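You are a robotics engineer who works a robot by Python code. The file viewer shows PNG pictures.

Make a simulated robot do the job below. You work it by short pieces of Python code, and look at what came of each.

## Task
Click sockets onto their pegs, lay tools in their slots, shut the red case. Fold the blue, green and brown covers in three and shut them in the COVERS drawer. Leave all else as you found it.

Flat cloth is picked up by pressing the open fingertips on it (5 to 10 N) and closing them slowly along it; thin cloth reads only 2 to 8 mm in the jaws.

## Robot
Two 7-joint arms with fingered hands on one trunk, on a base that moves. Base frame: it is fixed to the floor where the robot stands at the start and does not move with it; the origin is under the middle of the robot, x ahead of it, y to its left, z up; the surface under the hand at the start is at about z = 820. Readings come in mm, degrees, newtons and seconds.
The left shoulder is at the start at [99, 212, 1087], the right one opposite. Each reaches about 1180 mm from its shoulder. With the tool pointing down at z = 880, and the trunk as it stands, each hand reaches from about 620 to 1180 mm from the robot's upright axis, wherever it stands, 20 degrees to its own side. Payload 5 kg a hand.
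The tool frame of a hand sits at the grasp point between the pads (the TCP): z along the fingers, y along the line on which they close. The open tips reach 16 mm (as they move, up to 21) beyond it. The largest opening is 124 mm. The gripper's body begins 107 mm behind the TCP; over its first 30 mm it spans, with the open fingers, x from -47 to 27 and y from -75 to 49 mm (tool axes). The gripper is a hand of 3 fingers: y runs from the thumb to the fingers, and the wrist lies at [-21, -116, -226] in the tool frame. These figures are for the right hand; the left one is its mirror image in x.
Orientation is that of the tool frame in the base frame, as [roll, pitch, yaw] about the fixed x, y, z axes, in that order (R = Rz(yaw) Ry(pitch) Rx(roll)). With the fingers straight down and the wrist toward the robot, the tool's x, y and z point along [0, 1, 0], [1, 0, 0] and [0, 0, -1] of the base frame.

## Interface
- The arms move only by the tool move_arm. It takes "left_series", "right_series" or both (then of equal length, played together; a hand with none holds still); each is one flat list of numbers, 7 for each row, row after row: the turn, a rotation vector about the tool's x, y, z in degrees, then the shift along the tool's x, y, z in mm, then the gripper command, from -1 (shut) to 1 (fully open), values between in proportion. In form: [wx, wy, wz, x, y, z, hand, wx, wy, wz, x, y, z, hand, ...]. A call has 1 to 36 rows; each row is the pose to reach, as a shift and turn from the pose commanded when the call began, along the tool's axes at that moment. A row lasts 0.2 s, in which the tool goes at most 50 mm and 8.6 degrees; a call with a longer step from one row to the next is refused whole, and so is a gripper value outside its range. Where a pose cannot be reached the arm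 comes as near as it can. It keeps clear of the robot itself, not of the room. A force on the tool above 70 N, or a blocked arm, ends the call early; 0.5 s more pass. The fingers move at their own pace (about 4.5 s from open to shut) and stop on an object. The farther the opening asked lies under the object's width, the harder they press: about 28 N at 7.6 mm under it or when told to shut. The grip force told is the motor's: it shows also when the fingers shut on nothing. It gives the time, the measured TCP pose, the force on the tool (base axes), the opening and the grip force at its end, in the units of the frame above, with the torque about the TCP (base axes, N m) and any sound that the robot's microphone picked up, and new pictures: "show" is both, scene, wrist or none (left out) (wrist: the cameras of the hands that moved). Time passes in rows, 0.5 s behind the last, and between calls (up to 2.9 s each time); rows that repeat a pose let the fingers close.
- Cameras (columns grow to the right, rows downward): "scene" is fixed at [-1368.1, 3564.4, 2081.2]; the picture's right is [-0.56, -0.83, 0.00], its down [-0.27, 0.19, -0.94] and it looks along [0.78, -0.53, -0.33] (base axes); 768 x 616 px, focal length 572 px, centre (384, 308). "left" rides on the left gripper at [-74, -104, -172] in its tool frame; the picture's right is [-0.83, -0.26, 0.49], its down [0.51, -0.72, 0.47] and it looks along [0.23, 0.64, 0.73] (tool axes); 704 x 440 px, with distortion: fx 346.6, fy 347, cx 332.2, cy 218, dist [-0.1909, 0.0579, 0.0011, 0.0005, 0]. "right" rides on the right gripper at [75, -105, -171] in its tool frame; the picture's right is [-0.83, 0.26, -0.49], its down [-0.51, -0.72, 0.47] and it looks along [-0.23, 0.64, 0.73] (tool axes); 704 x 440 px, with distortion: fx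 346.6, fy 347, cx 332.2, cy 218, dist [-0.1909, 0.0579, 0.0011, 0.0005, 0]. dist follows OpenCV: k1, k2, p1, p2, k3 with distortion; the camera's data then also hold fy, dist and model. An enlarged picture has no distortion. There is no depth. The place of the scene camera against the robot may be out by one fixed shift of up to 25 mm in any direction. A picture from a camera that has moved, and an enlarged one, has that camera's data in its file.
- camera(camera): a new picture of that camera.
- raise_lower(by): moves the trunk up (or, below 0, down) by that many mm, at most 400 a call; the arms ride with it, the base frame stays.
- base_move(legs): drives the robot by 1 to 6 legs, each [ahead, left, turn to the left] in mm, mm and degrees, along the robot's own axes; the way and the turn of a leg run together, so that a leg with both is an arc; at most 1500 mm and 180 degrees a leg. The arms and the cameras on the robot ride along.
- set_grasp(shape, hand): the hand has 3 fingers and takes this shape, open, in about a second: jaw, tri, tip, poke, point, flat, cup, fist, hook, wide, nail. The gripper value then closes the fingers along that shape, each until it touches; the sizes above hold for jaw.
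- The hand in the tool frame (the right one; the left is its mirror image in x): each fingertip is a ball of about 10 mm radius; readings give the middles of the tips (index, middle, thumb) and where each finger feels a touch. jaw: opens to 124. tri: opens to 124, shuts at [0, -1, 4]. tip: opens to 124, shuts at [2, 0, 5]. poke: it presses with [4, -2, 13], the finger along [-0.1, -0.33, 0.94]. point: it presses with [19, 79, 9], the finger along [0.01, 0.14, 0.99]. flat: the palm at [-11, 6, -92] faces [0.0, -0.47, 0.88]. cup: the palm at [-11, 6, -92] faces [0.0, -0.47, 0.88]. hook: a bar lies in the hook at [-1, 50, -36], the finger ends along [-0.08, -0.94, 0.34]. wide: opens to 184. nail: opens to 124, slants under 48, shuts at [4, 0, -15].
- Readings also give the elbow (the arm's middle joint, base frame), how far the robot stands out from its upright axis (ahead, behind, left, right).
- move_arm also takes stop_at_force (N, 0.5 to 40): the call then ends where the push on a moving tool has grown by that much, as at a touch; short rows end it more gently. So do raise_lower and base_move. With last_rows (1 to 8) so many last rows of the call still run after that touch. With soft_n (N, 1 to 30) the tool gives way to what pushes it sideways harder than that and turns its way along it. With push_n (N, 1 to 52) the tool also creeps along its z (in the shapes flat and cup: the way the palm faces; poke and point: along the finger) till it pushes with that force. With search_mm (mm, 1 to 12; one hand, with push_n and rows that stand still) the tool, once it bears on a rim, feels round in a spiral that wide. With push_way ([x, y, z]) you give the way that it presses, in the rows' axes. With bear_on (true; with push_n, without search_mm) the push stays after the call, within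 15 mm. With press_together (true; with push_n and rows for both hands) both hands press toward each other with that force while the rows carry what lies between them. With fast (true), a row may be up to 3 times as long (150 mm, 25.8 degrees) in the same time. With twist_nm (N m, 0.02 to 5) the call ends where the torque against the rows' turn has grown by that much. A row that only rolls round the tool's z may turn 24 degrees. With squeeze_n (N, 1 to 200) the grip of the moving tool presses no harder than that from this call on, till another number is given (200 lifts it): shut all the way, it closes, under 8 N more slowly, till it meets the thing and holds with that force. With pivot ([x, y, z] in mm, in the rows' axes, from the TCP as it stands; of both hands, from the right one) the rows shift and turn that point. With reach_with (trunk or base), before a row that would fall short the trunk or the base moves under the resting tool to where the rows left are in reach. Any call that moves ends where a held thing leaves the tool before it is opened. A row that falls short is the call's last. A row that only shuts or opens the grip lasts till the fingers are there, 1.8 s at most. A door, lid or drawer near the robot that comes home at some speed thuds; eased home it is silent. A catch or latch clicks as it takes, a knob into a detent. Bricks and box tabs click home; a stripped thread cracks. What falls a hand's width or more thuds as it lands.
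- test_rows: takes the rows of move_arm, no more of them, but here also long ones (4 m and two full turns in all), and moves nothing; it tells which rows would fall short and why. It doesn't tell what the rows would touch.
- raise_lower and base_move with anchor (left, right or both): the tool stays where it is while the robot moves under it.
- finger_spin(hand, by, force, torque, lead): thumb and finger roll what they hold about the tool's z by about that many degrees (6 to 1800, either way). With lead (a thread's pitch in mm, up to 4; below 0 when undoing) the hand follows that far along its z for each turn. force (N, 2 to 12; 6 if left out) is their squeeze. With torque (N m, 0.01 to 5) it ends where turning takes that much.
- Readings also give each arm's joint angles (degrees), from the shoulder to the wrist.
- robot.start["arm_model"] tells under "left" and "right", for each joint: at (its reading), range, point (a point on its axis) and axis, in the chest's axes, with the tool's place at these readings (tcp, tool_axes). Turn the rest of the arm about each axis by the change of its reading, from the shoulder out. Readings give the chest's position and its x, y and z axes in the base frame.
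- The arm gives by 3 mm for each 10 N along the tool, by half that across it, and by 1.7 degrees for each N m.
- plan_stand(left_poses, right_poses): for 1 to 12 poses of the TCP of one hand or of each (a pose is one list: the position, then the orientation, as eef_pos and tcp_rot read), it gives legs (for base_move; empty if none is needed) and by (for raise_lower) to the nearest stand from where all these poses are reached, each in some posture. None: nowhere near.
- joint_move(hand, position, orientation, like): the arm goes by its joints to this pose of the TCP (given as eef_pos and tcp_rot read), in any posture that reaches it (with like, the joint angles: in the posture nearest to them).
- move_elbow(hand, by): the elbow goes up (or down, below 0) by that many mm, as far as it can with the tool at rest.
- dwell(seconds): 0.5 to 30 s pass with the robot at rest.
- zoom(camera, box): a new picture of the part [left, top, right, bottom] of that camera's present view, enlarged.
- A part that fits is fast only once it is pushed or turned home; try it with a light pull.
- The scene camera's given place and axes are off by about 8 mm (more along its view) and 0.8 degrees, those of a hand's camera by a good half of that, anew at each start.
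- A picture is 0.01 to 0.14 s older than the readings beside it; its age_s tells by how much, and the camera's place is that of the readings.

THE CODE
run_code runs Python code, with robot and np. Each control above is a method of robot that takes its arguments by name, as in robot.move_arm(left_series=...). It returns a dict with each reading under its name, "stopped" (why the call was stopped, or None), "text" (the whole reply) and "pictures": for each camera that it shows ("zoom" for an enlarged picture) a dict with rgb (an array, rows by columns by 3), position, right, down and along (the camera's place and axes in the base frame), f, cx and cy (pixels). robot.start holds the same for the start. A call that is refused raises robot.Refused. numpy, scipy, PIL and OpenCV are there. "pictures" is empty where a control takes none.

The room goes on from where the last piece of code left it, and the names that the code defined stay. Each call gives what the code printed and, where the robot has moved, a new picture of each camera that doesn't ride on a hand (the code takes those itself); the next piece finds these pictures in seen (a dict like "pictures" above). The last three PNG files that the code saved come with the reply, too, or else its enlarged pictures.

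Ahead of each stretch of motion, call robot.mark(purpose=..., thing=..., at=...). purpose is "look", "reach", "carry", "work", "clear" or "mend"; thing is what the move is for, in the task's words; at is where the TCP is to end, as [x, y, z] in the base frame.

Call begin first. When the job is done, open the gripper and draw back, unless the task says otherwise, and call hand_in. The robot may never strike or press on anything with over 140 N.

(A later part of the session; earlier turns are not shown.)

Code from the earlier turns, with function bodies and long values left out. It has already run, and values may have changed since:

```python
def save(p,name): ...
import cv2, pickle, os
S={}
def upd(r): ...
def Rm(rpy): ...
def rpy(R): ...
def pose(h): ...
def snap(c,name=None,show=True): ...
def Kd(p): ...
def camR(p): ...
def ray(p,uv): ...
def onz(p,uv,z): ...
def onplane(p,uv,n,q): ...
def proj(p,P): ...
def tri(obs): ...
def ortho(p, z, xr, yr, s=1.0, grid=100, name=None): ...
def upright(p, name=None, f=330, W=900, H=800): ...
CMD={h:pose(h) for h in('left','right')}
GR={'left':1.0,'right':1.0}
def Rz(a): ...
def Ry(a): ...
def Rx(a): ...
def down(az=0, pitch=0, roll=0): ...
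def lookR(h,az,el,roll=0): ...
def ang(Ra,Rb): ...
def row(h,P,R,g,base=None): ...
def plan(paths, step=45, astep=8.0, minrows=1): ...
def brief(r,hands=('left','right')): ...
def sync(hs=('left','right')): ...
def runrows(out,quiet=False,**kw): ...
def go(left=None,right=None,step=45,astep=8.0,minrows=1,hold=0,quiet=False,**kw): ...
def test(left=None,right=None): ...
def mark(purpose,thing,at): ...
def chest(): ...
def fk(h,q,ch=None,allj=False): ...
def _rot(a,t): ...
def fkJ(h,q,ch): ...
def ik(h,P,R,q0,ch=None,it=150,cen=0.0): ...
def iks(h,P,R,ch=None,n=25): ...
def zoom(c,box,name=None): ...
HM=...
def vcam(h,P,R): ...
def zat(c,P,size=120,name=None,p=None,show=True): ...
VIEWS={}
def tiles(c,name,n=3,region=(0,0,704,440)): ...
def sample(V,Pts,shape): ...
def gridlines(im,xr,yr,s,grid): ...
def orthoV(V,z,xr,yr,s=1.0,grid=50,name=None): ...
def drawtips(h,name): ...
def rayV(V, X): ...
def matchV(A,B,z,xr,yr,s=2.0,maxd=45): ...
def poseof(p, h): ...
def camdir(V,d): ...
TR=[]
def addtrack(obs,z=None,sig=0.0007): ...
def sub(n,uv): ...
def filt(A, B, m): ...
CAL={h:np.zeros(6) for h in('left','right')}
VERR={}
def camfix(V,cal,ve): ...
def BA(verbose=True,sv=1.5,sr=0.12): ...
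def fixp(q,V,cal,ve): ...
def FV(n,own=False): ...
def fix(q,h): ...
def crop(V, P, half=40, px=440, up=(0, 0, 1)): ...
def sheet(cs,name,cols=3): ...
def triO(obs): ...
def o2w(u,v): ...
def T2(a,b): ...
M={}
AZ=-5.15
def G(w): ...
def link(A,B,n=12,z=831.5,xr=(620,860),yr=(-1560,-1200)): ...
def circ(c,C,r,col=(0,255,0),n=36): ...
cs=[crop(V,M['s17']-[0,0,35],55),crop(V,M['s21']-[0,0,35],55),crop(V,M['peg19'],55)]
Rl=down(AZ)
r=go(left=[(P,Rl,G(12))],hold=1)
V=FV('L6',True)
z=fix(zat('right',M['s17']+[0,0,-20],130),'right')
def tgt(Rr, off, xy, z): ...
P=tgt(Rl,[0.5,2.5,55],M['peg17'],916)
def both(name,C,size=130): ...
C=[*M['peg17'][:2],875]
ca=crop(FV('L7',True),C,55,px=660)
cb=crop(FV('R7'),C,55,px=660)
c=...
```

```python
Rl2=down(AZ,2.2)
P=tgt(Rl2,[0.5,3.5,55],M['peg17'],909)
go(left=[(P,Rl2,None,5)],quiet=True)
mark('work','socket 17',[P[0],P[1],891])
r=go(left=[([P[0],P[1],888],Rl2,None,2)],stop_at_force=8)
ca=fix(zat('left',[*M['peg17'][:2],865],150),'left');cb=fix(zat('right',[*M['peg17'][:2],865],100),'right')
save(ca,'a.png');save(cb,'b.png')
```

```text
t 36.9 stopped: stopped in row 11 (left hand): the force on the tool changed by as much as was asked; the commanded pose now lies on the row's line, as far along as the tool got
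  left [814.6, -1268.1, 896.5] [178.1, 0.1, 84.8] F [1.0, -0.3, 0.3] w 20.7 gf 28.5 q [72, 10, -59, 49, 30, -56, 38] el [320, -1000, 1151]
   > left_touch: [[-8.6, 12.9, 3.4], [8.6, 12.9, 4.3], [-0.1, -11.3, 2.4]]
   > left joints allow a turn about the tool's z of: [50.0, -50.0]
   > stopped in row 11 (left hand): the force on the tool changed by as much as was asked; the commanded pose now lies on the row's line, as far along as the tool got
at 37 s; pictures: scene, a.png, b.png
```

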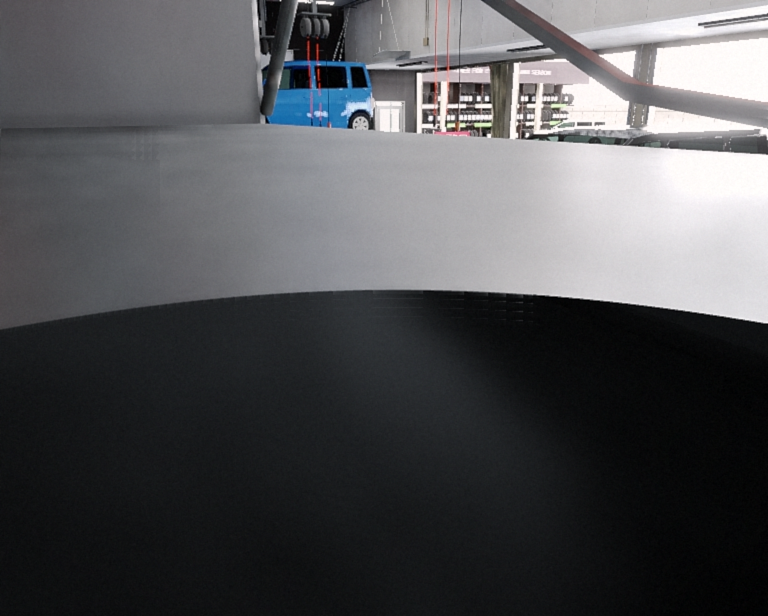

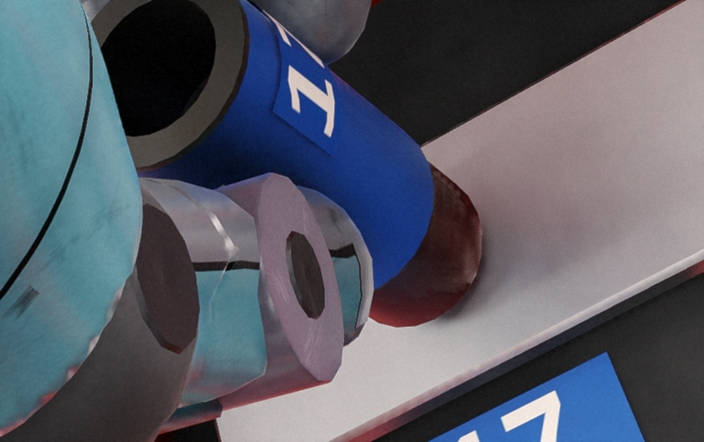

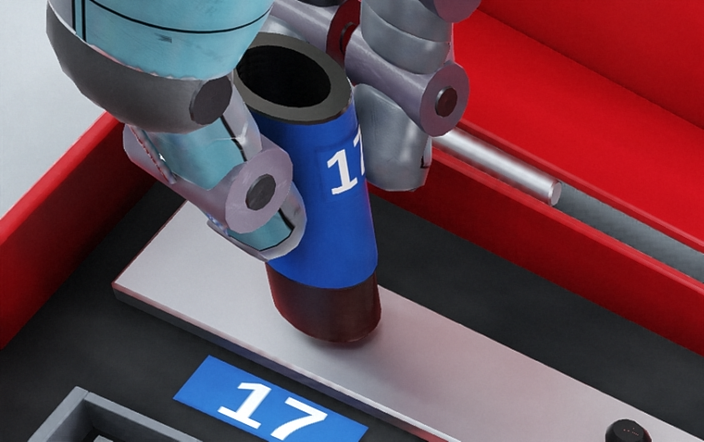

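```python
def still(h,n,g=None): return [0,0,0,0,0,0,GR[h] if g is None else g]*n
def raw(hs,**kw):
    r=upd(robot.move_arm(**kw));brief(r,hs);sync(hs);return r
r=raw(['left'],left_series=still('left',6),push_n=24)
ca=fix(zat('left',[*M['peg17'][:2],865],150),'left');cb=fix(zat('right',[*M['peg17'][:2],865],100),'right')
save(ca,'a.png');save(cb,'b.png')
```

```text
t 38.2 stopped: None
  left [814.8, -1268.3, 890.1] [177.7, 0.3, 84.7] F [-2.1, 1.7, 21.9] w 21.9 gf 27.6 q [72, 9, -59, 47, 30, -54, 38] el [319, -1005, 1150]
   > left_mean force: [-0.91, 0.71, 12.2]
   > left_touch: [[-7.8, 13.2, 4.2], [9.3, 13.3, 3.5], [0.2, -10.7, 1.9]]
   > right_mean force: [0.14, -0.12, -0.15]
   > left joints allow a turn about the tool's z of: [50.0, -50.0]
   > heard: snap
at 38 s; pictures: scene, a.png, b.png
```

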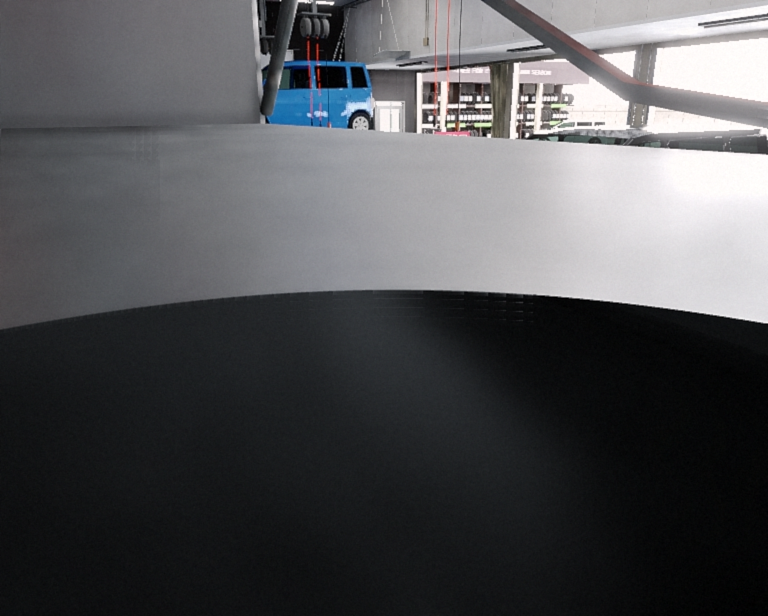

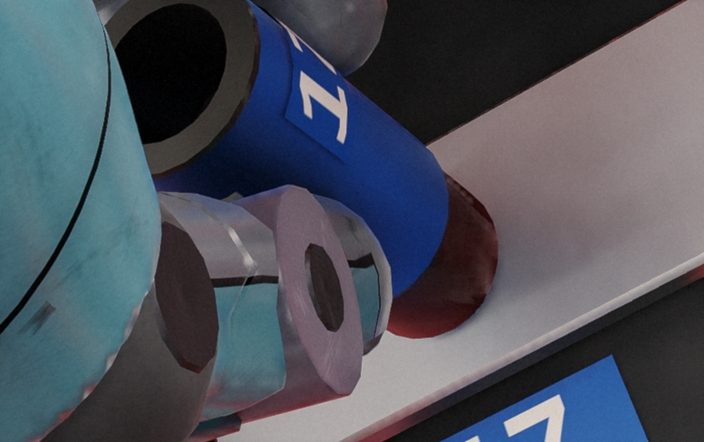

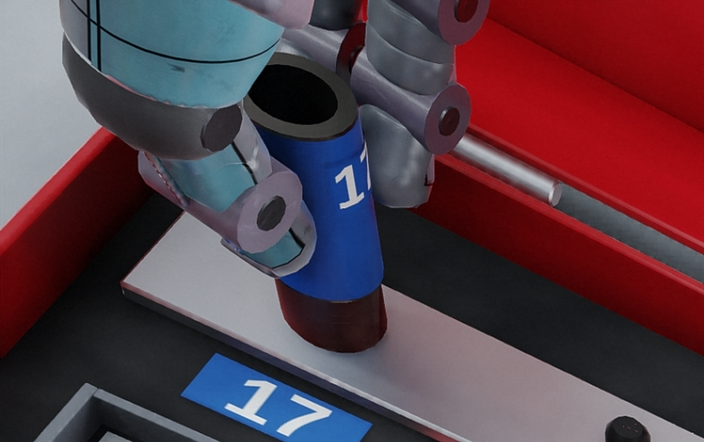

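```python
r=raw(['left'],left_series=still('left',7),push_n=4,push_way=[0,0,-1])
```

```text
t 40.2 stopped: None
  left [815.0, -1267.9, 900.6] [177.8, 0.2, 84.8] F [-0.3, -0.3, -0.6] w 20.7 gf 28.0 q [72, 10, -59, 49, 30, -56, 38] el [319, -998, 1151]
   > left_mean force: [0.05, 0.13, 2.01]
   > left_touch: [[-7.7, 12.4, 4.5], [7.9, 12.9, 3.1], [0.1, -9.9, 1.7]]
   > right_mean force: [0.03, -0.09, -0.12]
   > left joints allow a turn about the tool's z of: [50.0, -50.0]
   > heard: pop
at 40 s; pictures: scene
```

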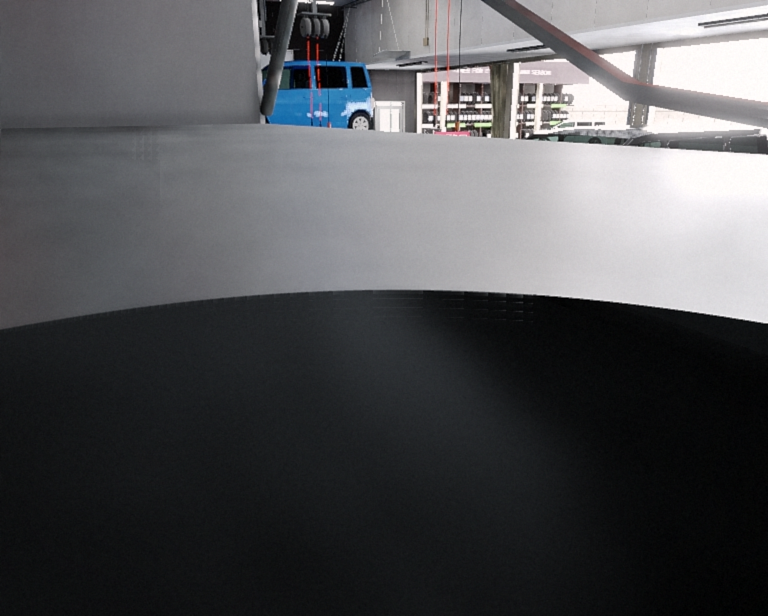

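```python
mark('work','socket 17',[814.8,-1268.2,891])
go(left=[([814.8,-1268.2,908],Rl2,None,5),([814.8,-1268.2,897],Rl2,None,4)],stop_at_force=8)
r=raw(['left'],left_series=still('left',7),push_n=24)
```

```text
t 41.6 stopped: None
  left [814.6, -1268.1, 898.9] [177.5, -0.2, 84.8] F [0.3, -0.4, 2.9] w 20.7 gf 27.7 q [72, 10, -59, 49, 29, -56, 38] el [319, -1000, 1150]
   > left_touch: [[-6.9, 12.9, 3.9], [8.7, 12.7, 3.7], [-0.5, -10.6, 2.1]]
   > left joints allow a turn about the tool's z of: [50.0, -50.0]
t 43.1 stopped: None
  left [814.8, -1268.0, 890.0] [177.2, -0.1, 84.8] F [-2.6, 1.8, 21.7] w 22.0 gf 28.1 q [72, 9, -59, 48, 29, -54, 38] el [317, -1005, 1147]
   > left_mean force: [-1.37, 0.92, 13.84]
   > left_touch: [[-7.6, 13.3, 4.3], [8.7, 12.9, 3.8], [-0.1, -11.4, 1.9]]
   > right_mean force: [0.13, -0.06, -0.34]
   > left joints allow a turn about the tool's z of: [50.0, -50.0]
   > heard: snap
at 43 s; pictures: scene
```

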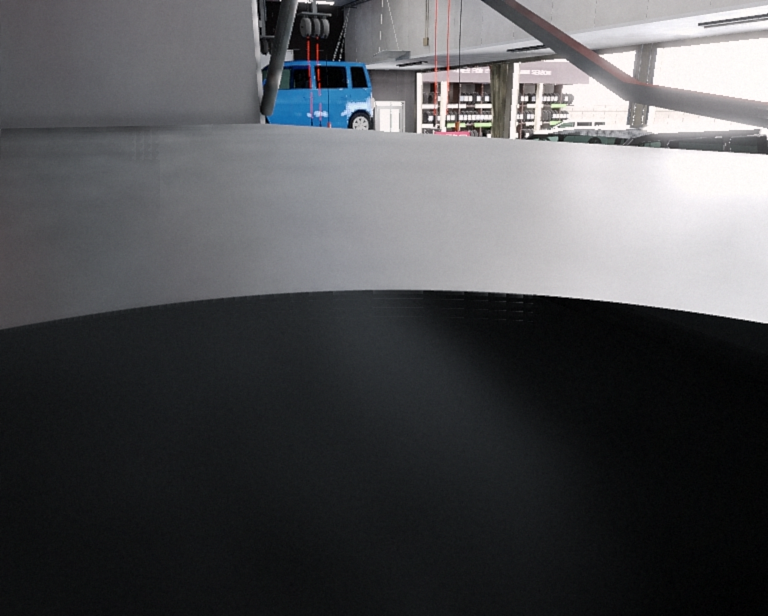

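```python
def zrows(h,ds,g=None): return [x for d in ds for x in [0,0,0,0,0,-d,GR[h] if g is None else g]]
r=raw(['left'],left_series=zrows('left',[2,4,5]))
```

```text
t 43.9 stopped: None
  left [814.7, -1268.0, 890.2] [177.3, -0.1, 84.8] F [-2.5, 2.6, 14.3] w 22.0 gf 28.8 q [72, 9, -58, 48, 28, -55, 38] el [318, -1004, 1146]
   > left_touch: [[-7.7, 12.6, 4.3], [9.7, 13.6, 3.9], [0.2, -10.4, 2.4]]
   > left joints allow a turn about the tool's z of: [50.0, -50.0]
at 44 s; pictures: scene
```

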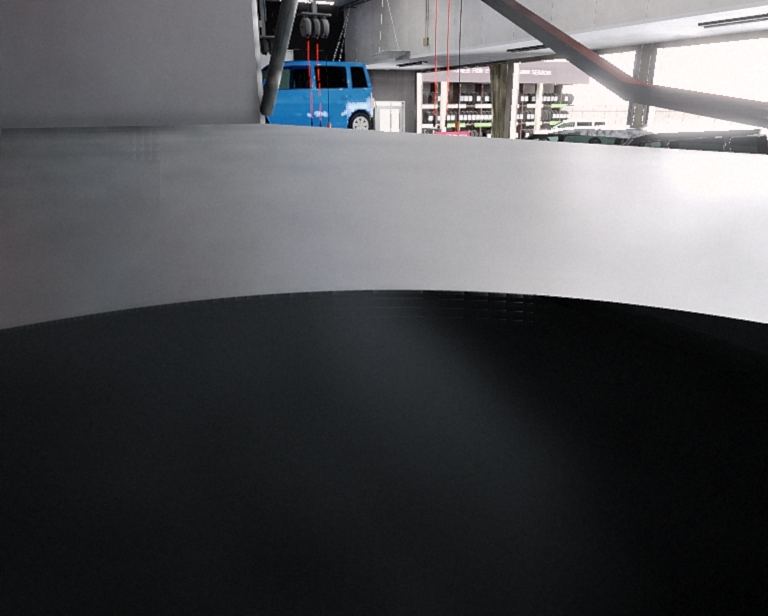

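```python
r=raw(['left'],left_series=zrows('left',[3,5.5,7,8,8.5,8.5]))
```

```text
t 45.2 stopped: None
  left [814.8, -1267.7, 891.3] [177.6, -0.2, 84.8] F [-1.8, -0.7, -3.8] w 21.7 gf 28.2 q [72, 10, -58, 49, 28, -56, 38] el [317, -1001, 1146]
   > left_touch: [[-8.3, 13.5, 4.6], [9.9, 12.6, 3.7], [0.1, -11.2, 2.4]]
   > left joints allow a turn about the tool's z of: [50.0, -50.0]
at 45 s; pictures: scene
```

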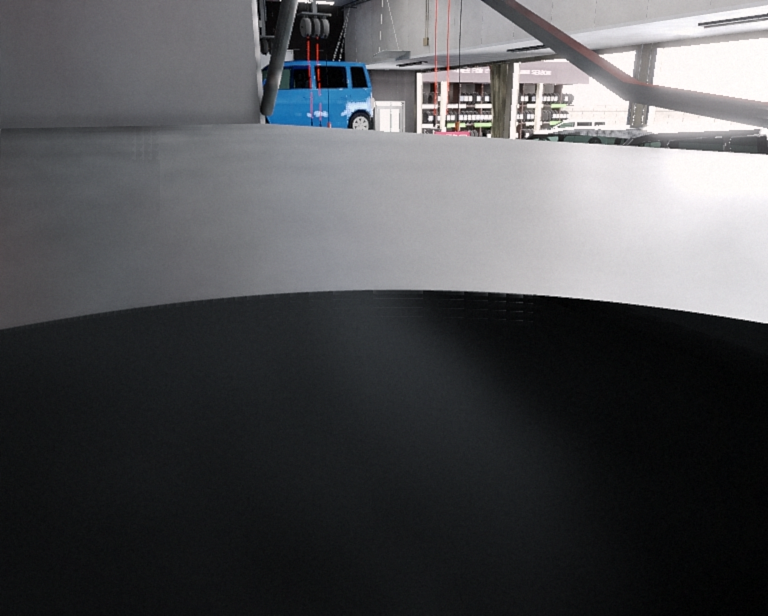

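```python
mark('clear','socket 17',[810,-1268,945])
P0=pose('left')[0]
go(left=[(P0+[0,0,-1],None,G(46))],quiet=True)
P=tgt(Rl,[0.4,4.6,0],M['s19'][:2]+[0.5,0.2],877)
go(left=[(P0+[-1,0,28],None,G(48),15),([790,-1262,945],Rl,G(50),25)],quiet=True)
mark('reach','socket 19',P)
go(left=[([590,-1197,945],Rl,G(50),40),([*P[:2],925],Rl,G(50),20)])
tiles('left','L8',2,(250,200,500,440))
V=FV('L8',True);c=crop(V,M['s19']-[0,0,35],60,px=600);circ(c,M['s19']+[0.5,0.2,1.5],14.5);circ(c,[564.5,-1189.3,822.5],12.5)
save(c,'a.png');save(zat('right',[*M['peg17'][:2],875],100),'b.png')
```

```text
t 50.1 stopped: None
  left [559.4, -1190.1, 926.0] [-179.9, 0.0, 84.8] F [0.2, -0.1, 0.2] w 50.4 gf 0.0 q [55, 35, -57, 106, 26, -80, 55] el [208, -791, 1087]
   > left joints allow a turn about the tool's z of: [220.0, -50.0]
at 50 s; pictures: scene, a.png, b.png
```

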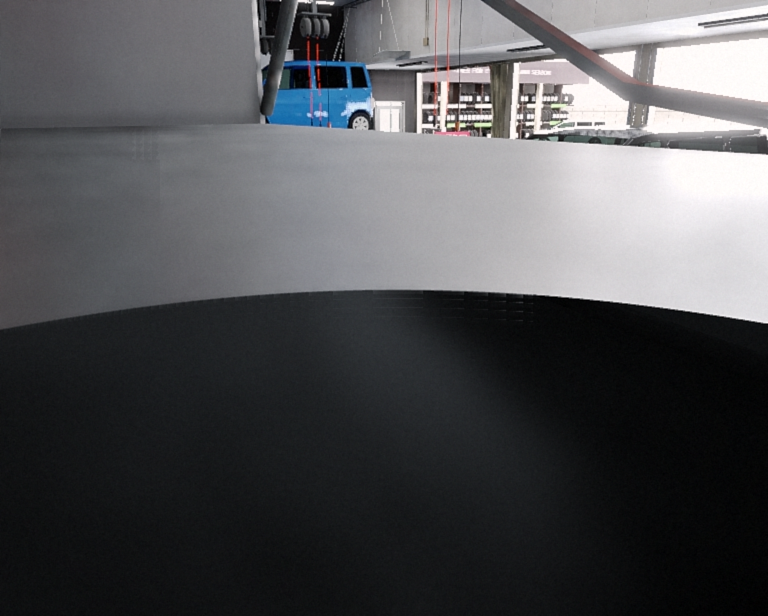

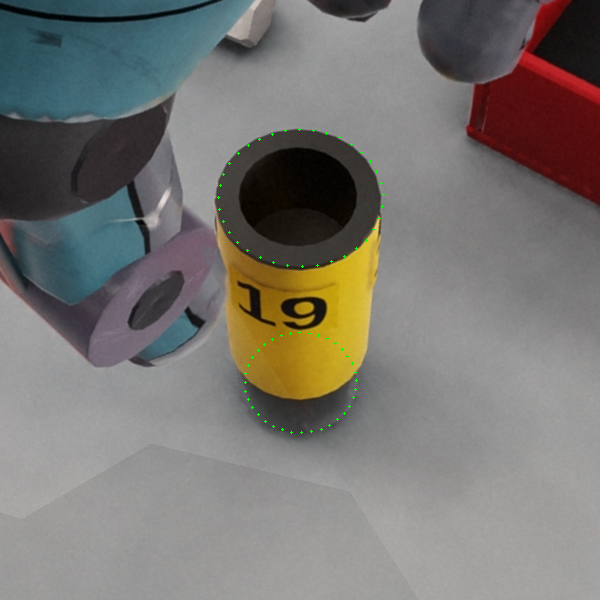

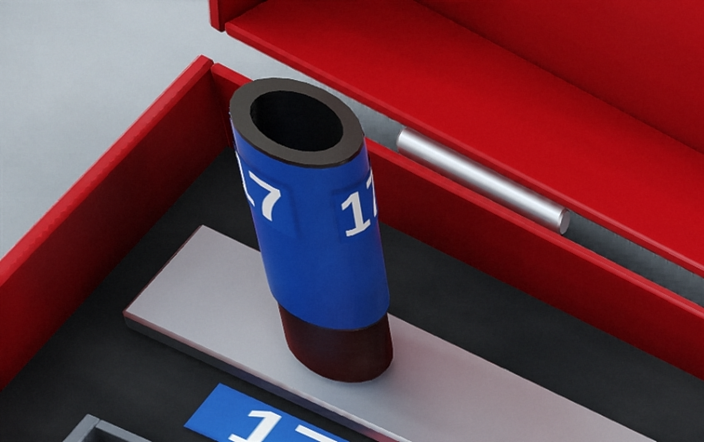

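```python
go(left=[(P,Rl,G(48),15)],quiet=True)
r=go(left=[(P,Rl,G(12))],hold=1)
P=tgt(Rl,[0.4,4.6,55],M['peg19'],914)
mark('carry','socket 19',[P[0],P[1],892])
go(left=[([561,-1190,905],Rl,None,15),([585,-1210,935],Rl,None,25),([745,-1335,935],Rl,None,40),(P+[-10,0,8],Rl,None,25),(P,Rl,None,10)])
def checkpeg(h,peg,r,hgt,zb,name,other):
    o='right' if h=='left' else 'left'
    C=[*M[peg][:2],zb+hgt*0.3]
    za=zat(h,C,190);zb_=zat(o,C,110)
    ca=crop(dict(p=fix(za,h),T=[]),C,58,px=660)
    cb=crop(dict(p=fixp(zb_,dict(p=zb_,hand=o,pose=pose(o)),CAL[o],VERR[other]),T=[]),C,58,px=660)
    for c,dz in((ca,1.5 if h=='left' else -2),(cb,0)):
        circ(c,[*M[peg][:2],837+dz],6.0);circ(c,[*M[peg][:2],zb+dz],12.3);circ(c,[*M[peg][:2],zb+hgt+dz],r)
    sheet([ca,cb],name,2);return ca,cb
ca,cb=checkpeg('left','peg19',14.5,75,859,'a','R4')
```

```text
t 52.9 stopped: None
  left [559.6, -1189.7, 877.3] [-179.7, 0.0, 84.8] F [0.0, 0.0, 0.2] w 22.6 gf 20.0 q [53, 35, -59, 103, 23, -75, 56] el [197, -794, 1072]
   > left_mean force: [0.09, -0.04, 0.29]
   > left_touch: [[-7.2, 13.3, 4.4], [8.1, 13.2, 5.3], [0.3, -13.7, 2.7]]
   > right_mean force: [0.14, 0.0, -0.2]
   > left joints allow a turn about the tool's z of: [220.0, -60.0]
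t 56.4 stopped: None
  left [807.9, -1349.5, 913.3] [-179.5, 0.0, 84.8] F [0.2, -0.2, -1.4] w 21.3 gf 28.1 q [75, 1, -58, 41, 28, -58, 38] el [326, -1075, 1172]
   > left_touch: [[-9.1, 12.7, 3.7], [8.3, 14.0, 5.3], [0.2, -13.2, 2.7]]
   > left joints allow a turn about the tool's z of: [40.0, -40.0]
at 56 s; pictures: scene, a.png
```

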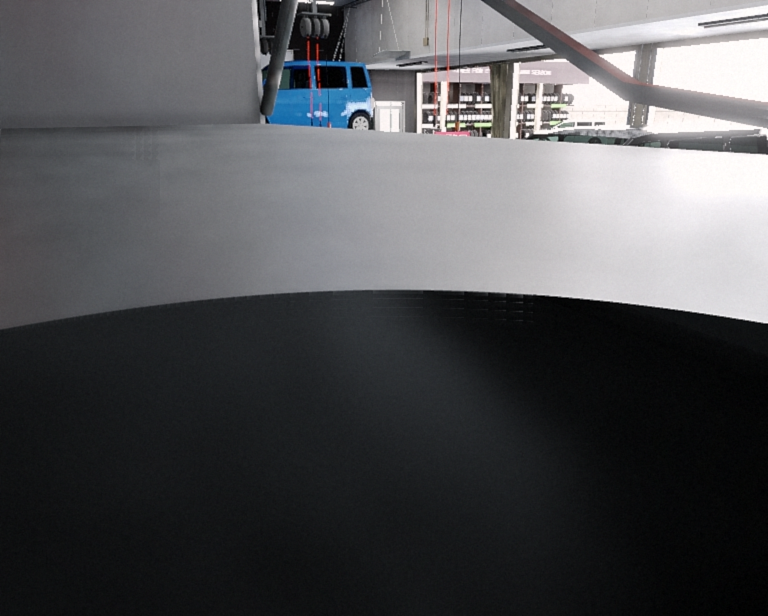

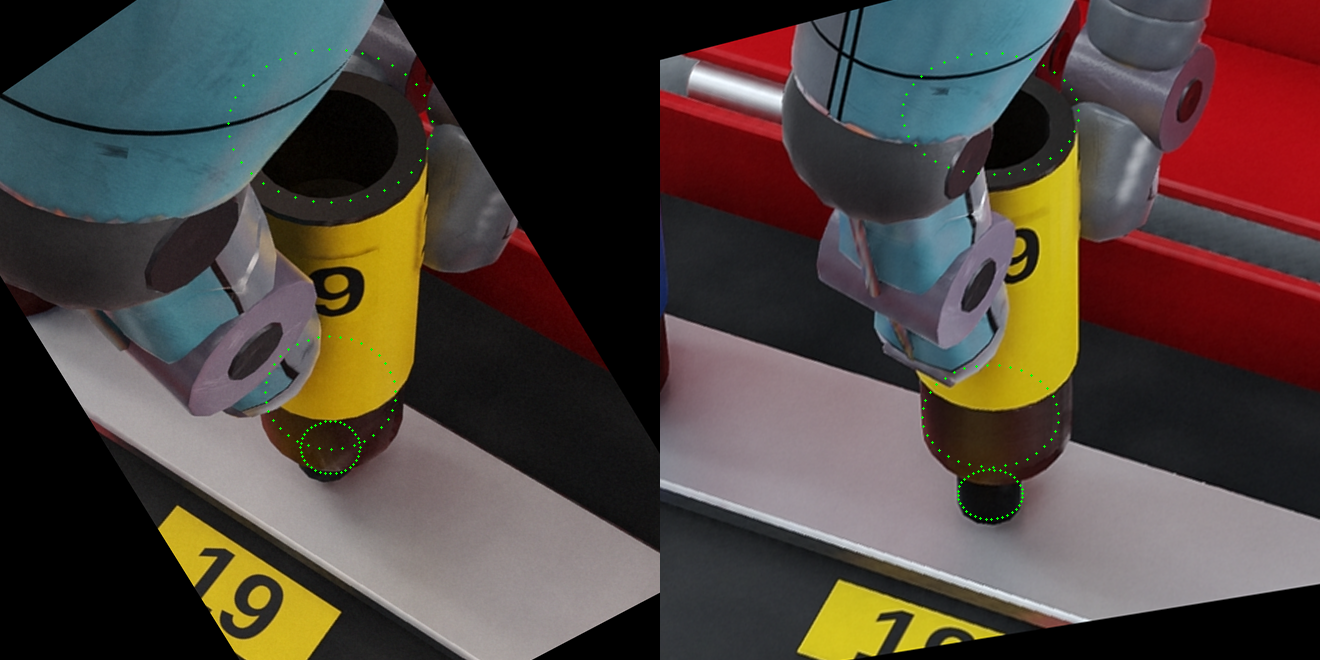

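```python
P=CMD['left'][0]+[0,1.3,0]
mark('work','socket 19',[P[0],P[1],892])
r=go(left=[([P[0],P[1],909],None,None,5),([P[0],P[1],897],None,None,2.5)],stop_at_force=8)
if r['left_eef_pos'][2]<901.5:
    r=raw(['left'],left_series=still('left',7),push_n=24)
```

```text
t 58.1 stopped: None
  left [808.6, -1347.3, 899.4] [-179.6, 0.1, 84.8] F [-0.1, -0.2, 3.6] w 21.5 gf 27.7 q [75, 0, -57, 38, 28, -57, 37] el [324, -1081, 1169]
   > left_touch: [[-9.0, 13.0, 4.4], [8.8, 14.4, 4.9], [-0.9, -12.1, 2.3]]
   > left joints allow a turn about the tool's z of: [40.0, -30.0]
t 59.7 stopped: None
  left [808.3, -1348.6, 890.8] [179.9, 0.0, 84.8] F [-0.1, 1.5, 22.7] w 22.6 gf 27.9 q [74, -1, -57, 37, 27, -55, 37] el [322, -1087, 1167]
   > left_mean force: [0.28, 0.27, 13.59]
   > left_touch: [[-9.3, 12.9, 3.9], [9.1, 14.3, 5.4], [-0.3, -12.8, 2.1]]
   > right_mean force: [0.04, -0.09, -0.31]
   > left joints allow a turn about the tool's z of: [40.0, -30.0]
   > heard: snap
at 60 s; pictures: scene
```

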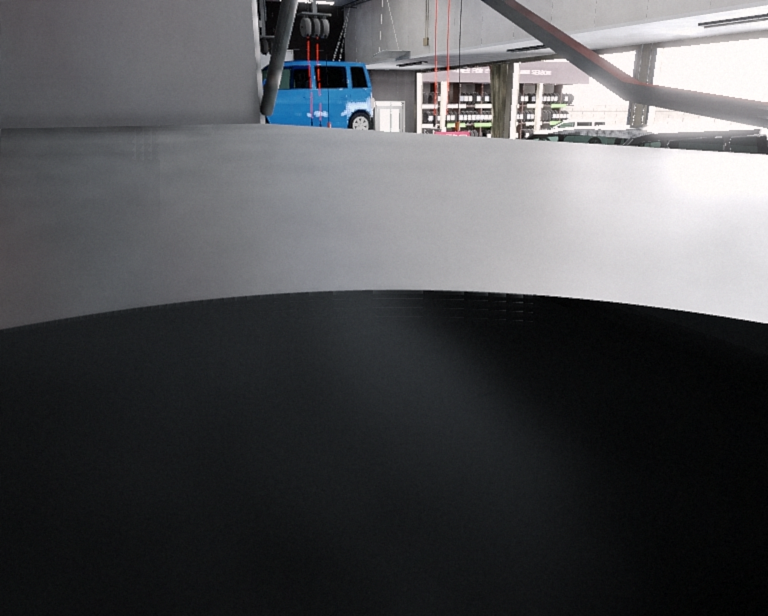

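```python
r=raw(['left'],left_series=zrows('left',[4,8,11,12.5,13,13]))
```

```text
t 61.6 stopped: None
  left [808.3, -1347.8, 891.9] [-179.7, 0.0, 84.7] F [0.6, -1.2, 0.1] w 22.0 gf 27.9 q [74, 0, -57, 38, 27, -56, 37] el [323, -1082, 1166]
   > left_touch: [[-9.5, 12.9, 3.6], [8.7, 14.0, 5.0], [0.2, -12.6, 1.9]]
   > left joints allow a turn about the tool's z of: [40.0, -30.0]
at 62 s; pictures: scene
```

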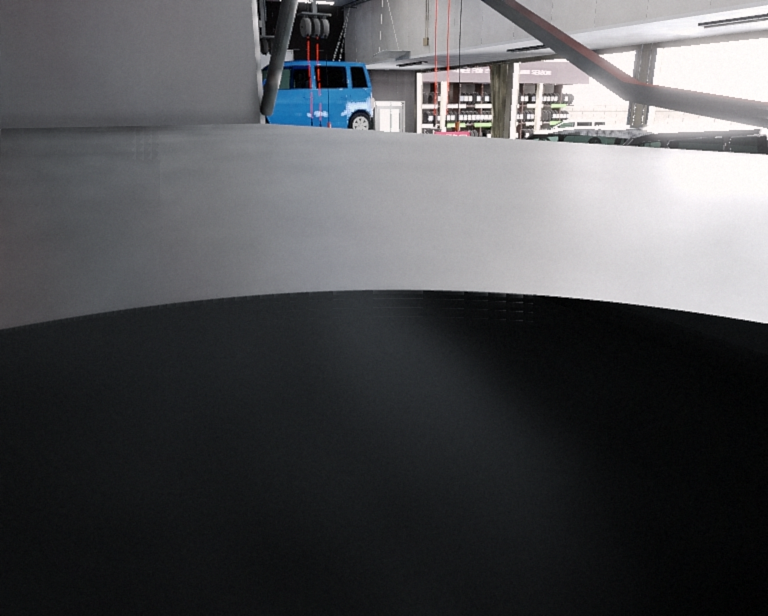

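```python
r=raw(['left'],left_series=zrows('left',[1,2,2]))
def sees(h,P,R,pts):
    uv=proj(vcam(h,P,R),pts);return [(int(u),int(v),'HAND' if cv2.pointPolygonTest(HM[h],(float(u),float(v)),False)>0 else '') for u,v in uv]
pts=[M['peg21'],M['pegK'],[*M['pegK'][:2],890],M['s21'],[440,-1236,860],[530,-1090,830],[645,-1064,830]]
for P,R in(([600,-1020,1060],down(-35)),([560,-1000,1080],down(-30)),([560,-1000,1080],down(-25,-8)),([540,-1000,1080],down(-35,-8))):
    print(P,sees('left',P,R,pts),ik('left',np.array(P,float),R,S['left_joint angles'],cen=2))
```

```text
t 62.3 stopped: None
  left [808.0, -1347.6, 891.9] [-179.7, 0.0, 84.7] F [1.9, -1.9, 1.2] w 22.0 gf 28.0 q [74, 0, -57, 38, 27, -56, 38] el [323, -1081, 1165]
   > left_touch: [[-8.6, 13.4, 3.5], [8.4, 14.1, 5.2], [0.0, -12.6, 1.9]]
   > left joints allow a turn about the tool's z of: [40.0, -30.0]
[600, -1020, 1060] [(431, 70, ''), (453, 40, ''), (447, 22, ''), (619, 64, ''), (658, 224, ''), (513, 325, ''), (414, 301, '')] (array([ 70.3,  56.5, -58.5, 101.7,  68.9, -61.6,   9.8]), np.float64(0.005702741001786359), array([ 176.5, -658.1, 1231.9]), np.float64(42.31106959519454))
[560, -1000, 1080] [(443, 63, ''), (466, 36, ''), (461, 18, ''), (616, 69, ''), (633, 220, ''), (495, 303, ''), (407, 276, '')] (array([ 69.9,  62.1, -58.1, 109.5,  66.8, -62.8,  18.6]), np.float64(0.006348118159665078), array([ 144.1, -628.9, 1250.4]), np.float64(34.549033814040655))
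[560, -1000, 1080] [(449, 25, ''), (477, -3, ''), (473, -23, ''), (635, 51, ''), (628, 215, ''), (484, 283, ''), (400, 249, '')] (array([ 79.8,  60.1, -68.3, 106.4,  69.2, -69.3,  24.6]), np.float64(0.00990105408326896), array([ 173.3, -641.8, 1279.3]), np.float64(37.58155821198899))
[540, -1000, 1080] [(392, 36, ''), (414, 7, ''), (408, -10, ''), (556, 36, ''), (579, 178, ''), (460, 266, ''), (376, 248, '')] (array([ 77.7,  61.5, -66. , 107.7,  74.1, -68.2,  13.5]), np.float64(0.008917370411071768), array([ 161.5, -634.1, 1275.5]), np.float64(36.2644846489128))
at 62 s; pictures: scene
```

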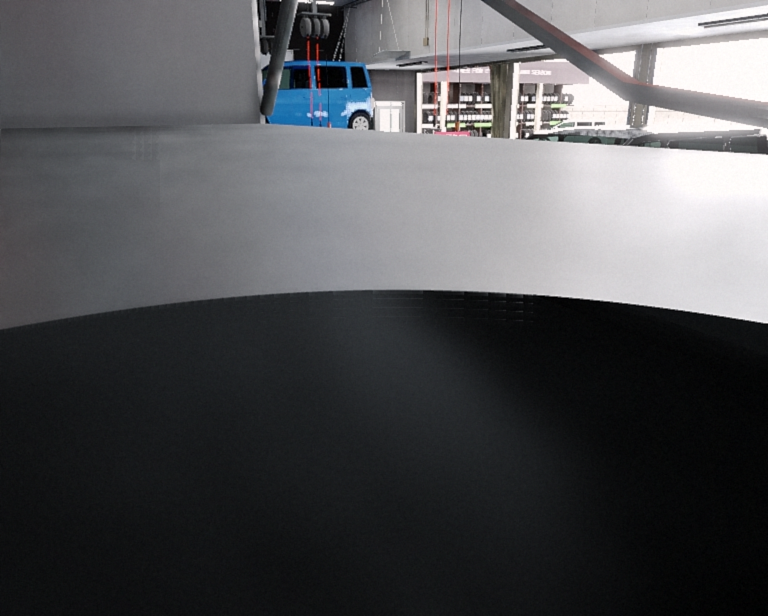

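```python
mark('clear','socket 19',[600,-1020,1060])
r=raw(['left'],left_series=[0,0,0,0,0,0,G(48)]);GR['left']=G(48)
r=upd(robot.set_grasp(shape='tri',hand='right'));GR['right']=1.0;sync()
P0=pose('left')[0]
go(left=[(P0+[-1,0,30],None,G(50),15),([790,-1335,960],Rl,G(50),25)],quiet=True)
P=tgt(Rl,[-0.4,3.0,0],M['s21'][:2],875)
mark('reach','socket 21',P)
go(left=[([620,-1060,1050],down(-31),G(50)),([600,-1020,1060],down(-35),G(50))],right=[([505,-1445,975],down(AZ-2,-2),G(54)),([*P[:2],928],Rl,G(54),20)],step=35)
print(S['right_fingertips'])
tiles('right','R9',4);tiles('left','L9',4,(300,0,704,400))
link('R9','R4');link('R9','L4');link('L9','L4');link('L9','R4');XS=BA()
V=FV('R9',True);c=crop(V,M['s21']-[0,0,35],60,px=600);circ(c,M['s21']+[0,0,-2],16);circ(c,[*M['s21'][:2],819],13.5)
c2=crop('L9',[440,-1236,850],60,px=600);c3=crop('L9',[*M['peg19'][:2],870],80,px=600)
sheet([c,c2,c3],'a');save(VIEWS['R9']['p'],'b.png')
```

```text
t 64.5 stopped: None
  left [808.5, -1347.7, 892.9] [-179.6, 0.0, 84.8] F [0.0, 0.0, -0.2] w 49.0 gf 0.0 q [74, 0, -57, 38, 27, -56, 37] el [323, -1083, 1166]
   > left_mean force: [0.68, -0.54, 0.63]
   > right_mean force: [0.07, -0.04, -0.28]
   > left joints allow a turn about the tool's z of: [40.0, -30.0]
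t 70.8 stopped: None
  left [598.8, -1019.7, 1060.1] [179.8, -0.3, 55.2] F [-0.1, -0.3, -0.1] w 50.5 gf 0.0 q [60, 52, -45, 102, 64, -68, 7] el [170, -677, 1182]
  right [518.4, -1411.3, 927.1] [180.0, 0.0, 84.9] F [0.1, 0.1, -0.2] w 54.9 gf 0.1 q [73, 46, -82, 111, 33, -71, 73] el [153, -1785, 1204]
   > left joints allow a turn about the tool's z of: [180.0, -160.0]
   > right joints allow a turn about the tool's z of: [110.0, -220.0]
[[12.1, 37.2, 5.2], [-13.2, 36.5, 4.3], [0.0, -38.4, 3.0]]
R9 R4 151 shift [ 3.8 -1.7] [0.2 0.1]
R9 L4 136 shift [ 3.8 -1.7] [0.2 0.2]
L9 L4 379 shift [-2.1  1.1] [0.2 0.3]
L9 R4 272 shift [-2.1  1.1] [0.2 0.3]
cost 39.37236113447449 floor 831.8885345293603 2.512934382593663
cal {'left': [1.56, 0.42, 3.93, 0.57, 0.26, 0.29], 'right': [-5.42, 2.0, -4.56, -0.18, -0.21, 0.34]} [1.17, 1.41, 1.71, 0.15, 0.12, 0.16, 1.24, 1.46, 1.76, 0.17, 0.14, 0.17]
toff [[-0.1  0.6 -0.4]
 [ 0.8  0.2  0. ]
 [ 0.  -2.   0.3]] arm [[-1.1  0.3 -1.6]
 [ 1.1 -0.3  2.3]]
L3 [0.58, 0.51, 0.04, 0.04, -0.03, -0.04]
L4 [-0.3, -0.1, -0.0, 0.01, -0.0, 0.03]
L5 [0.46, -0.23, -0.01, 0.01, 0.01, -0.01]
L9 [-0.77, 0.15, 0.34, -0.06, 0.03, 0.03]
R4 [-0.97, 0.59, 0.14, 0.02, 0.06, 0.02]
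R9 [1.0, -0.92, -0.51, 0.01, 0.05, -0.04]
l0 [-0.27, 0.02, -0.62, 0.0, 0.03, -0.0]
l1 [-0.34, -0.2, -0.67, 0.04, 0.03, -0.04]
r0 [0.2, -0.22, 0.62, 0.01, -0.03, -0.01]
r1 [1.05, -0.15, 1.48, 0.03, -0.12, -0.01]
r2 [-0.64, 0.56, -0.43, 0.02, 0.05, 0.03]
at 71 s; pictures: scene, a.png, b.png
```

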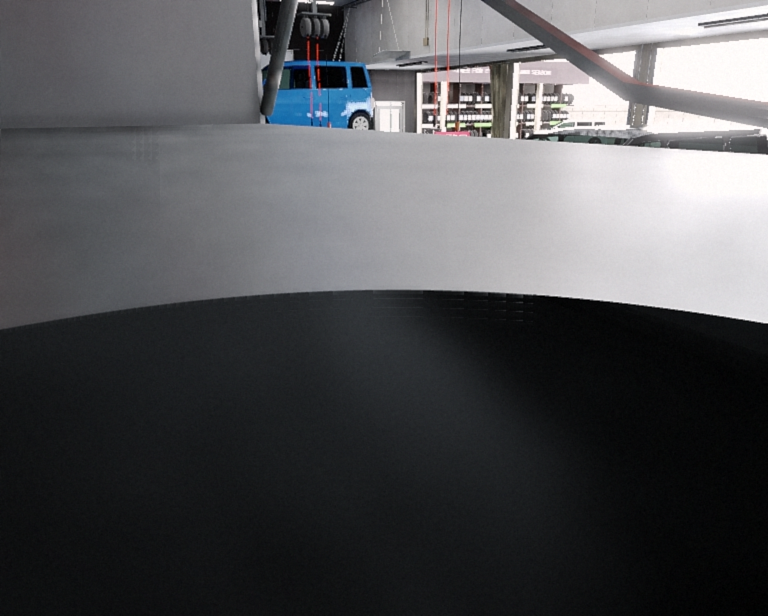

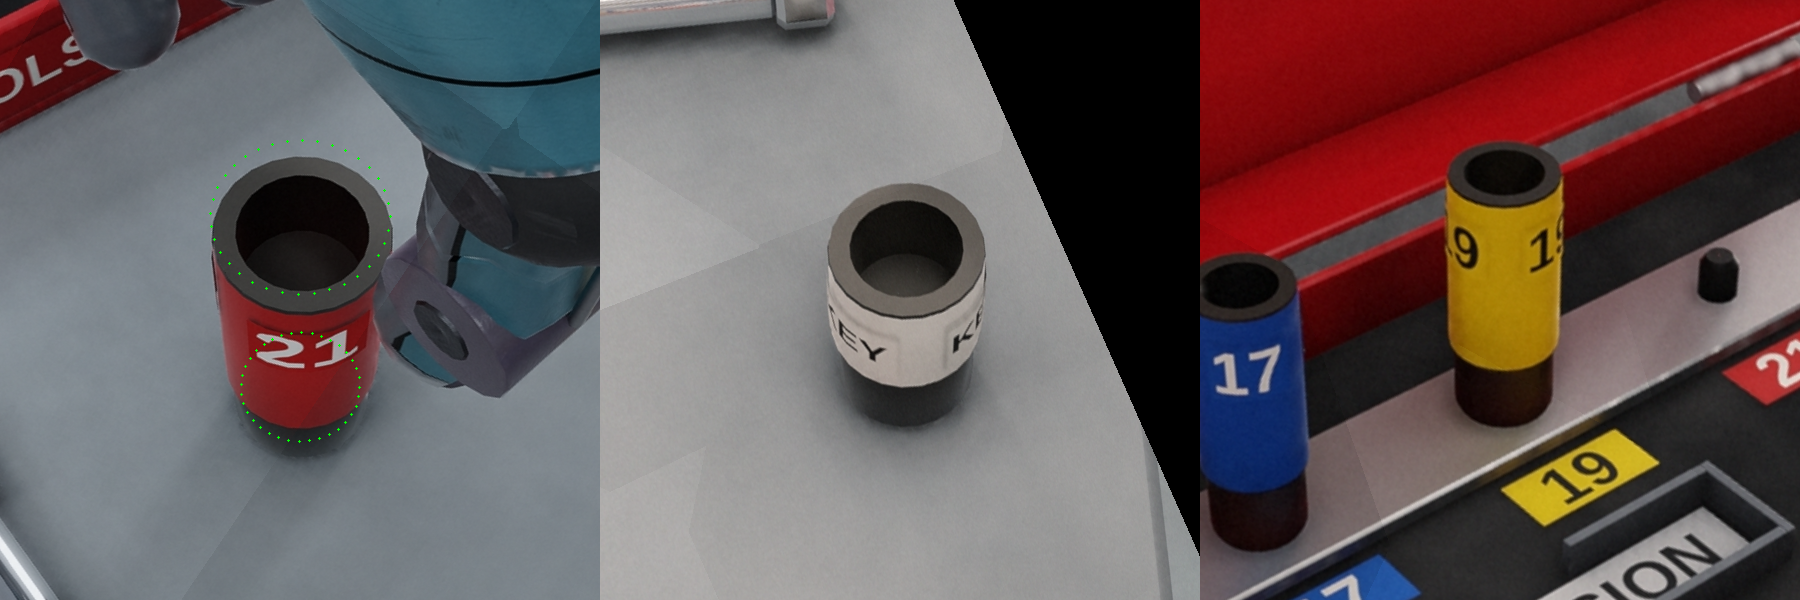

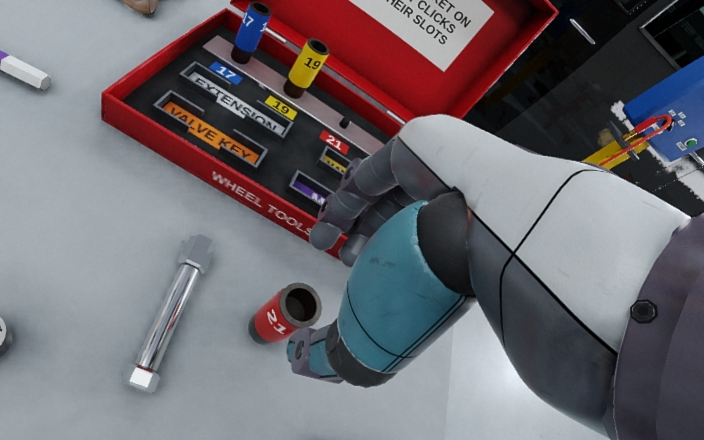

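```python
own21=onz(c,(303,232),894);print(own21)
cK=crop('L4',[445,-1235,840],55);M['sK'],e=tri([(cK,(240,203)),(c2,(306,247))]);print(M['sK'],e)
OFFR=own21-M['s21'];print(OFFR)
P=tgt(Rl,[-0.4,3.0,0],own21[:2],875)
go(right=[([*P[:2],912],Rl,G(52),15),(P,Rl,G(50),15)],quiet=True)
r=go(right=[(P,Rl,G(12))],hold=2)
P=tgt(Rl,[-0.4,3.0,55],M['peg21'][:2]+OFFR[:2],912)
mark('carry','socket 21',[P[0],P[1],890])
go(right=[([517,-1410,903],Rl,None,15),([545,-1412,933],Rl,None,25),([745,-1425,933],Rl,None,40),(P+[-10,0,8],Rl,None,25),(P,Rl,None,10)])
def checkpeg(h,peg,r,hgt,zb,name,other,off,rb=13.3):
    o='right' if h=='left' else 'left'
    C=[*M[peg][:2],zb+hgt*0.3]
    za=zat(h,C,200);zb_=zat(o,C,110)
    ca=crop(dict(p=fix(za,h),T=[]),C,58,px=660)
    cb=crop(dict(p=fixp(zb_,dict(p=zb_,hand=o,pose=pose(o)),CAL[o],VERR[other]),T=[]),C,58,px=660)
    for c,d in((ca,np.array(off)),(cb,np.zeros(3))):
        circ(c,[*M[peg][:2],837]+d,6.0);circ(c,[*M[peg][:2],zb]+d,rb);circ(c,[*M[peg][:2],zb+hgt]+d,r)
    sheet([ca,cb],name,2);return ca,cb
ca,cb=checkpeg('right','peg21',16,75,858,'a','L9',OFFR,14.3)
```

```text
[  518.4 -1409.8   894. ]
[  439.4 -1234.9   872.2] [0.4, 0.4]
[-3.2  1.9 -2. ]
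t 73.8 stopped: None
  right [514.7, -1409.5, 873.8] [180.0, 0.0, 84.9] F [-0.1, 0.1, -0.1] w 25.1 gf 19.1 q [70, 45, -84, 108, 28, -68, 74] el [149, -1778, 1181]
   > left_mean force: [-0.01, -0.06, 0.02]
   > right_mean force: [0.26, 0.06, 0.1]
   > right_touch: [[7.9, 15.0, 5.5], [-7.5, 13.6, 4.7], [0.8, -14.7, 3.1]]
   > right joints allow a turn about the tool's z of: [110.0, -220.0]
t 77.1 stopped: None
  right [799.8, -1425.0, 911.7] [180.0, 0.1, 84.9] F [-0.1, 0.2, -2.1] w 22.6 gf 27.7 q [81, 21, -80, 53, 49, -52, 44] el [283, -1610, 1215]
   > right_touch: [[7.7, 14.6, 4.8], [-8.7, 14.0, 5.0], [1.3, -14.2, 3.3]]
   > right joints allow a turn about the tool's z of: [60.0, -50.0]
at 77 s; pictures: scene, a.png
```

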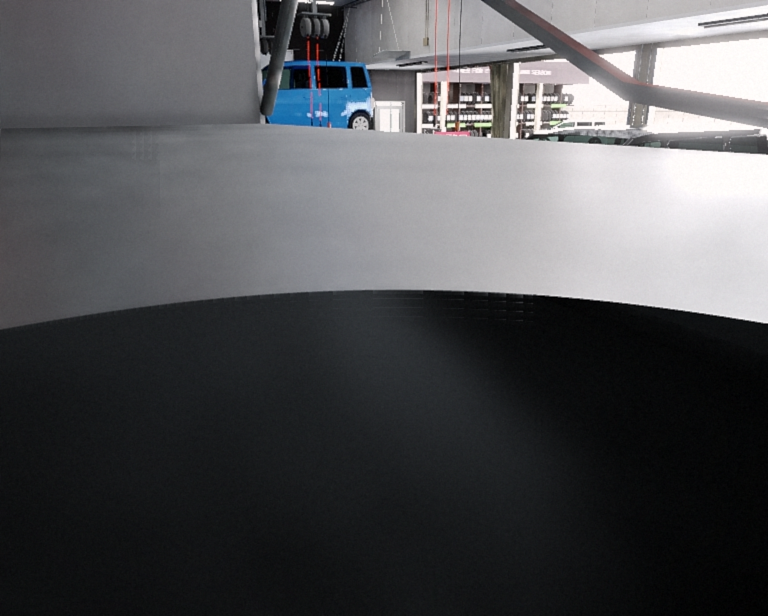

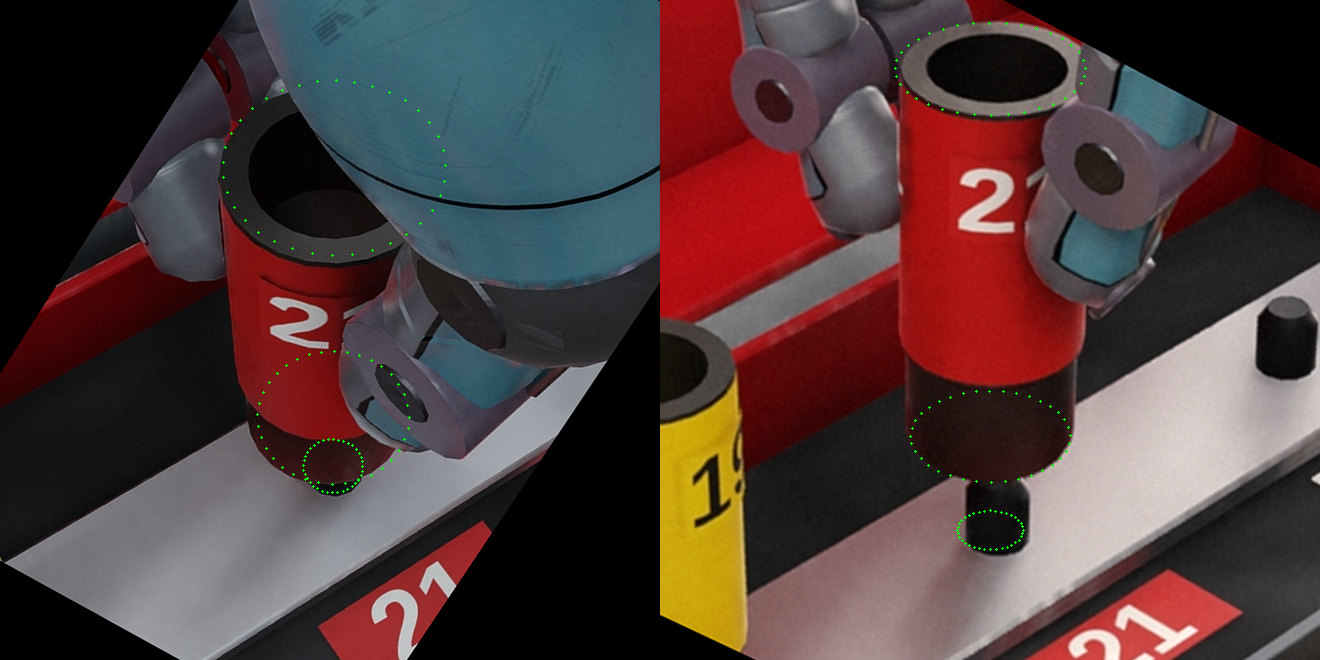

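```python
P=CMD['right'][0]+[-0.8,-0.8,0]
mark('work','socket 21',[P[0],P[1],889])
r=go(right=[([P[0],P[1],906],None,None,6),([P[0],P[1],894],None,None,2.5)],stop_at_force=8)
if r['right_eef_pos'][2]<898.5:
    r=raw(['right'],right_series=still('right',7),push_n=24)
    if 'snap' in r['text']:
        r=raw(['right'],right_series=zrows('right',[4,8,11,13,14,14]))
```

```text
t 78.8 stopped: None
  right [798.9, -1425.9, 896.0] [179.9, 0.1, 84.9] F [-0.2, 0.0, 4.0] w 22.6 gf 28.0 q [80, 20, -80, 52, 48, -51, 43] el [281, -1606, 1207]
   > right_touch: [[8.1, 14.2, 5.4], [-9.4, 14.0, 5.1], [0.6, -15.4, 2.0]]
   > right joints allow a turn about the tool's z of: [60.0, -50.0]
t 80.4 stopped: None
  right [799.5, -1425.6, 887.8] [179.6, 0.0, 85.0] F [0.4, 0.3, 21.2] w 23.4 gf 28.1 q [79, 20, -80, 50, 48, -49, 43] el [281, -1600, 1201]
   > left_mean force: [-0.1, -0.11, -0.06]
   > right_mean force: [-0.38, 0.43, 13.4]
   > right_touch: [[8.9, 13.5, 4.1], [-9.1, 14.0, 5.1], [0.6, -15.6, 3.5]]
   > right joints allow a turn about the tool's z of: [60.0, -50.0]
   > heard: snap
t 81.7 stopped: None
  right [799.7, -1426.2, 888.9] [-180.0, 0.1, 84.9] F [-0.1, 2.1, -5.2] w 22.8 gf 27.9 q [80, 20, -79, 52, 47, -50, 43] el [281, -1604, 1202]
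   > right_touch: [[9.1, 13.9, 3.6], [-9.8, 14.9, 4.1], [1.2, -15.4, 3.2]]
   > right joints allow a turn about the tool's z of: [60.0, -50.0]
at 82 s; pictures: scene
```

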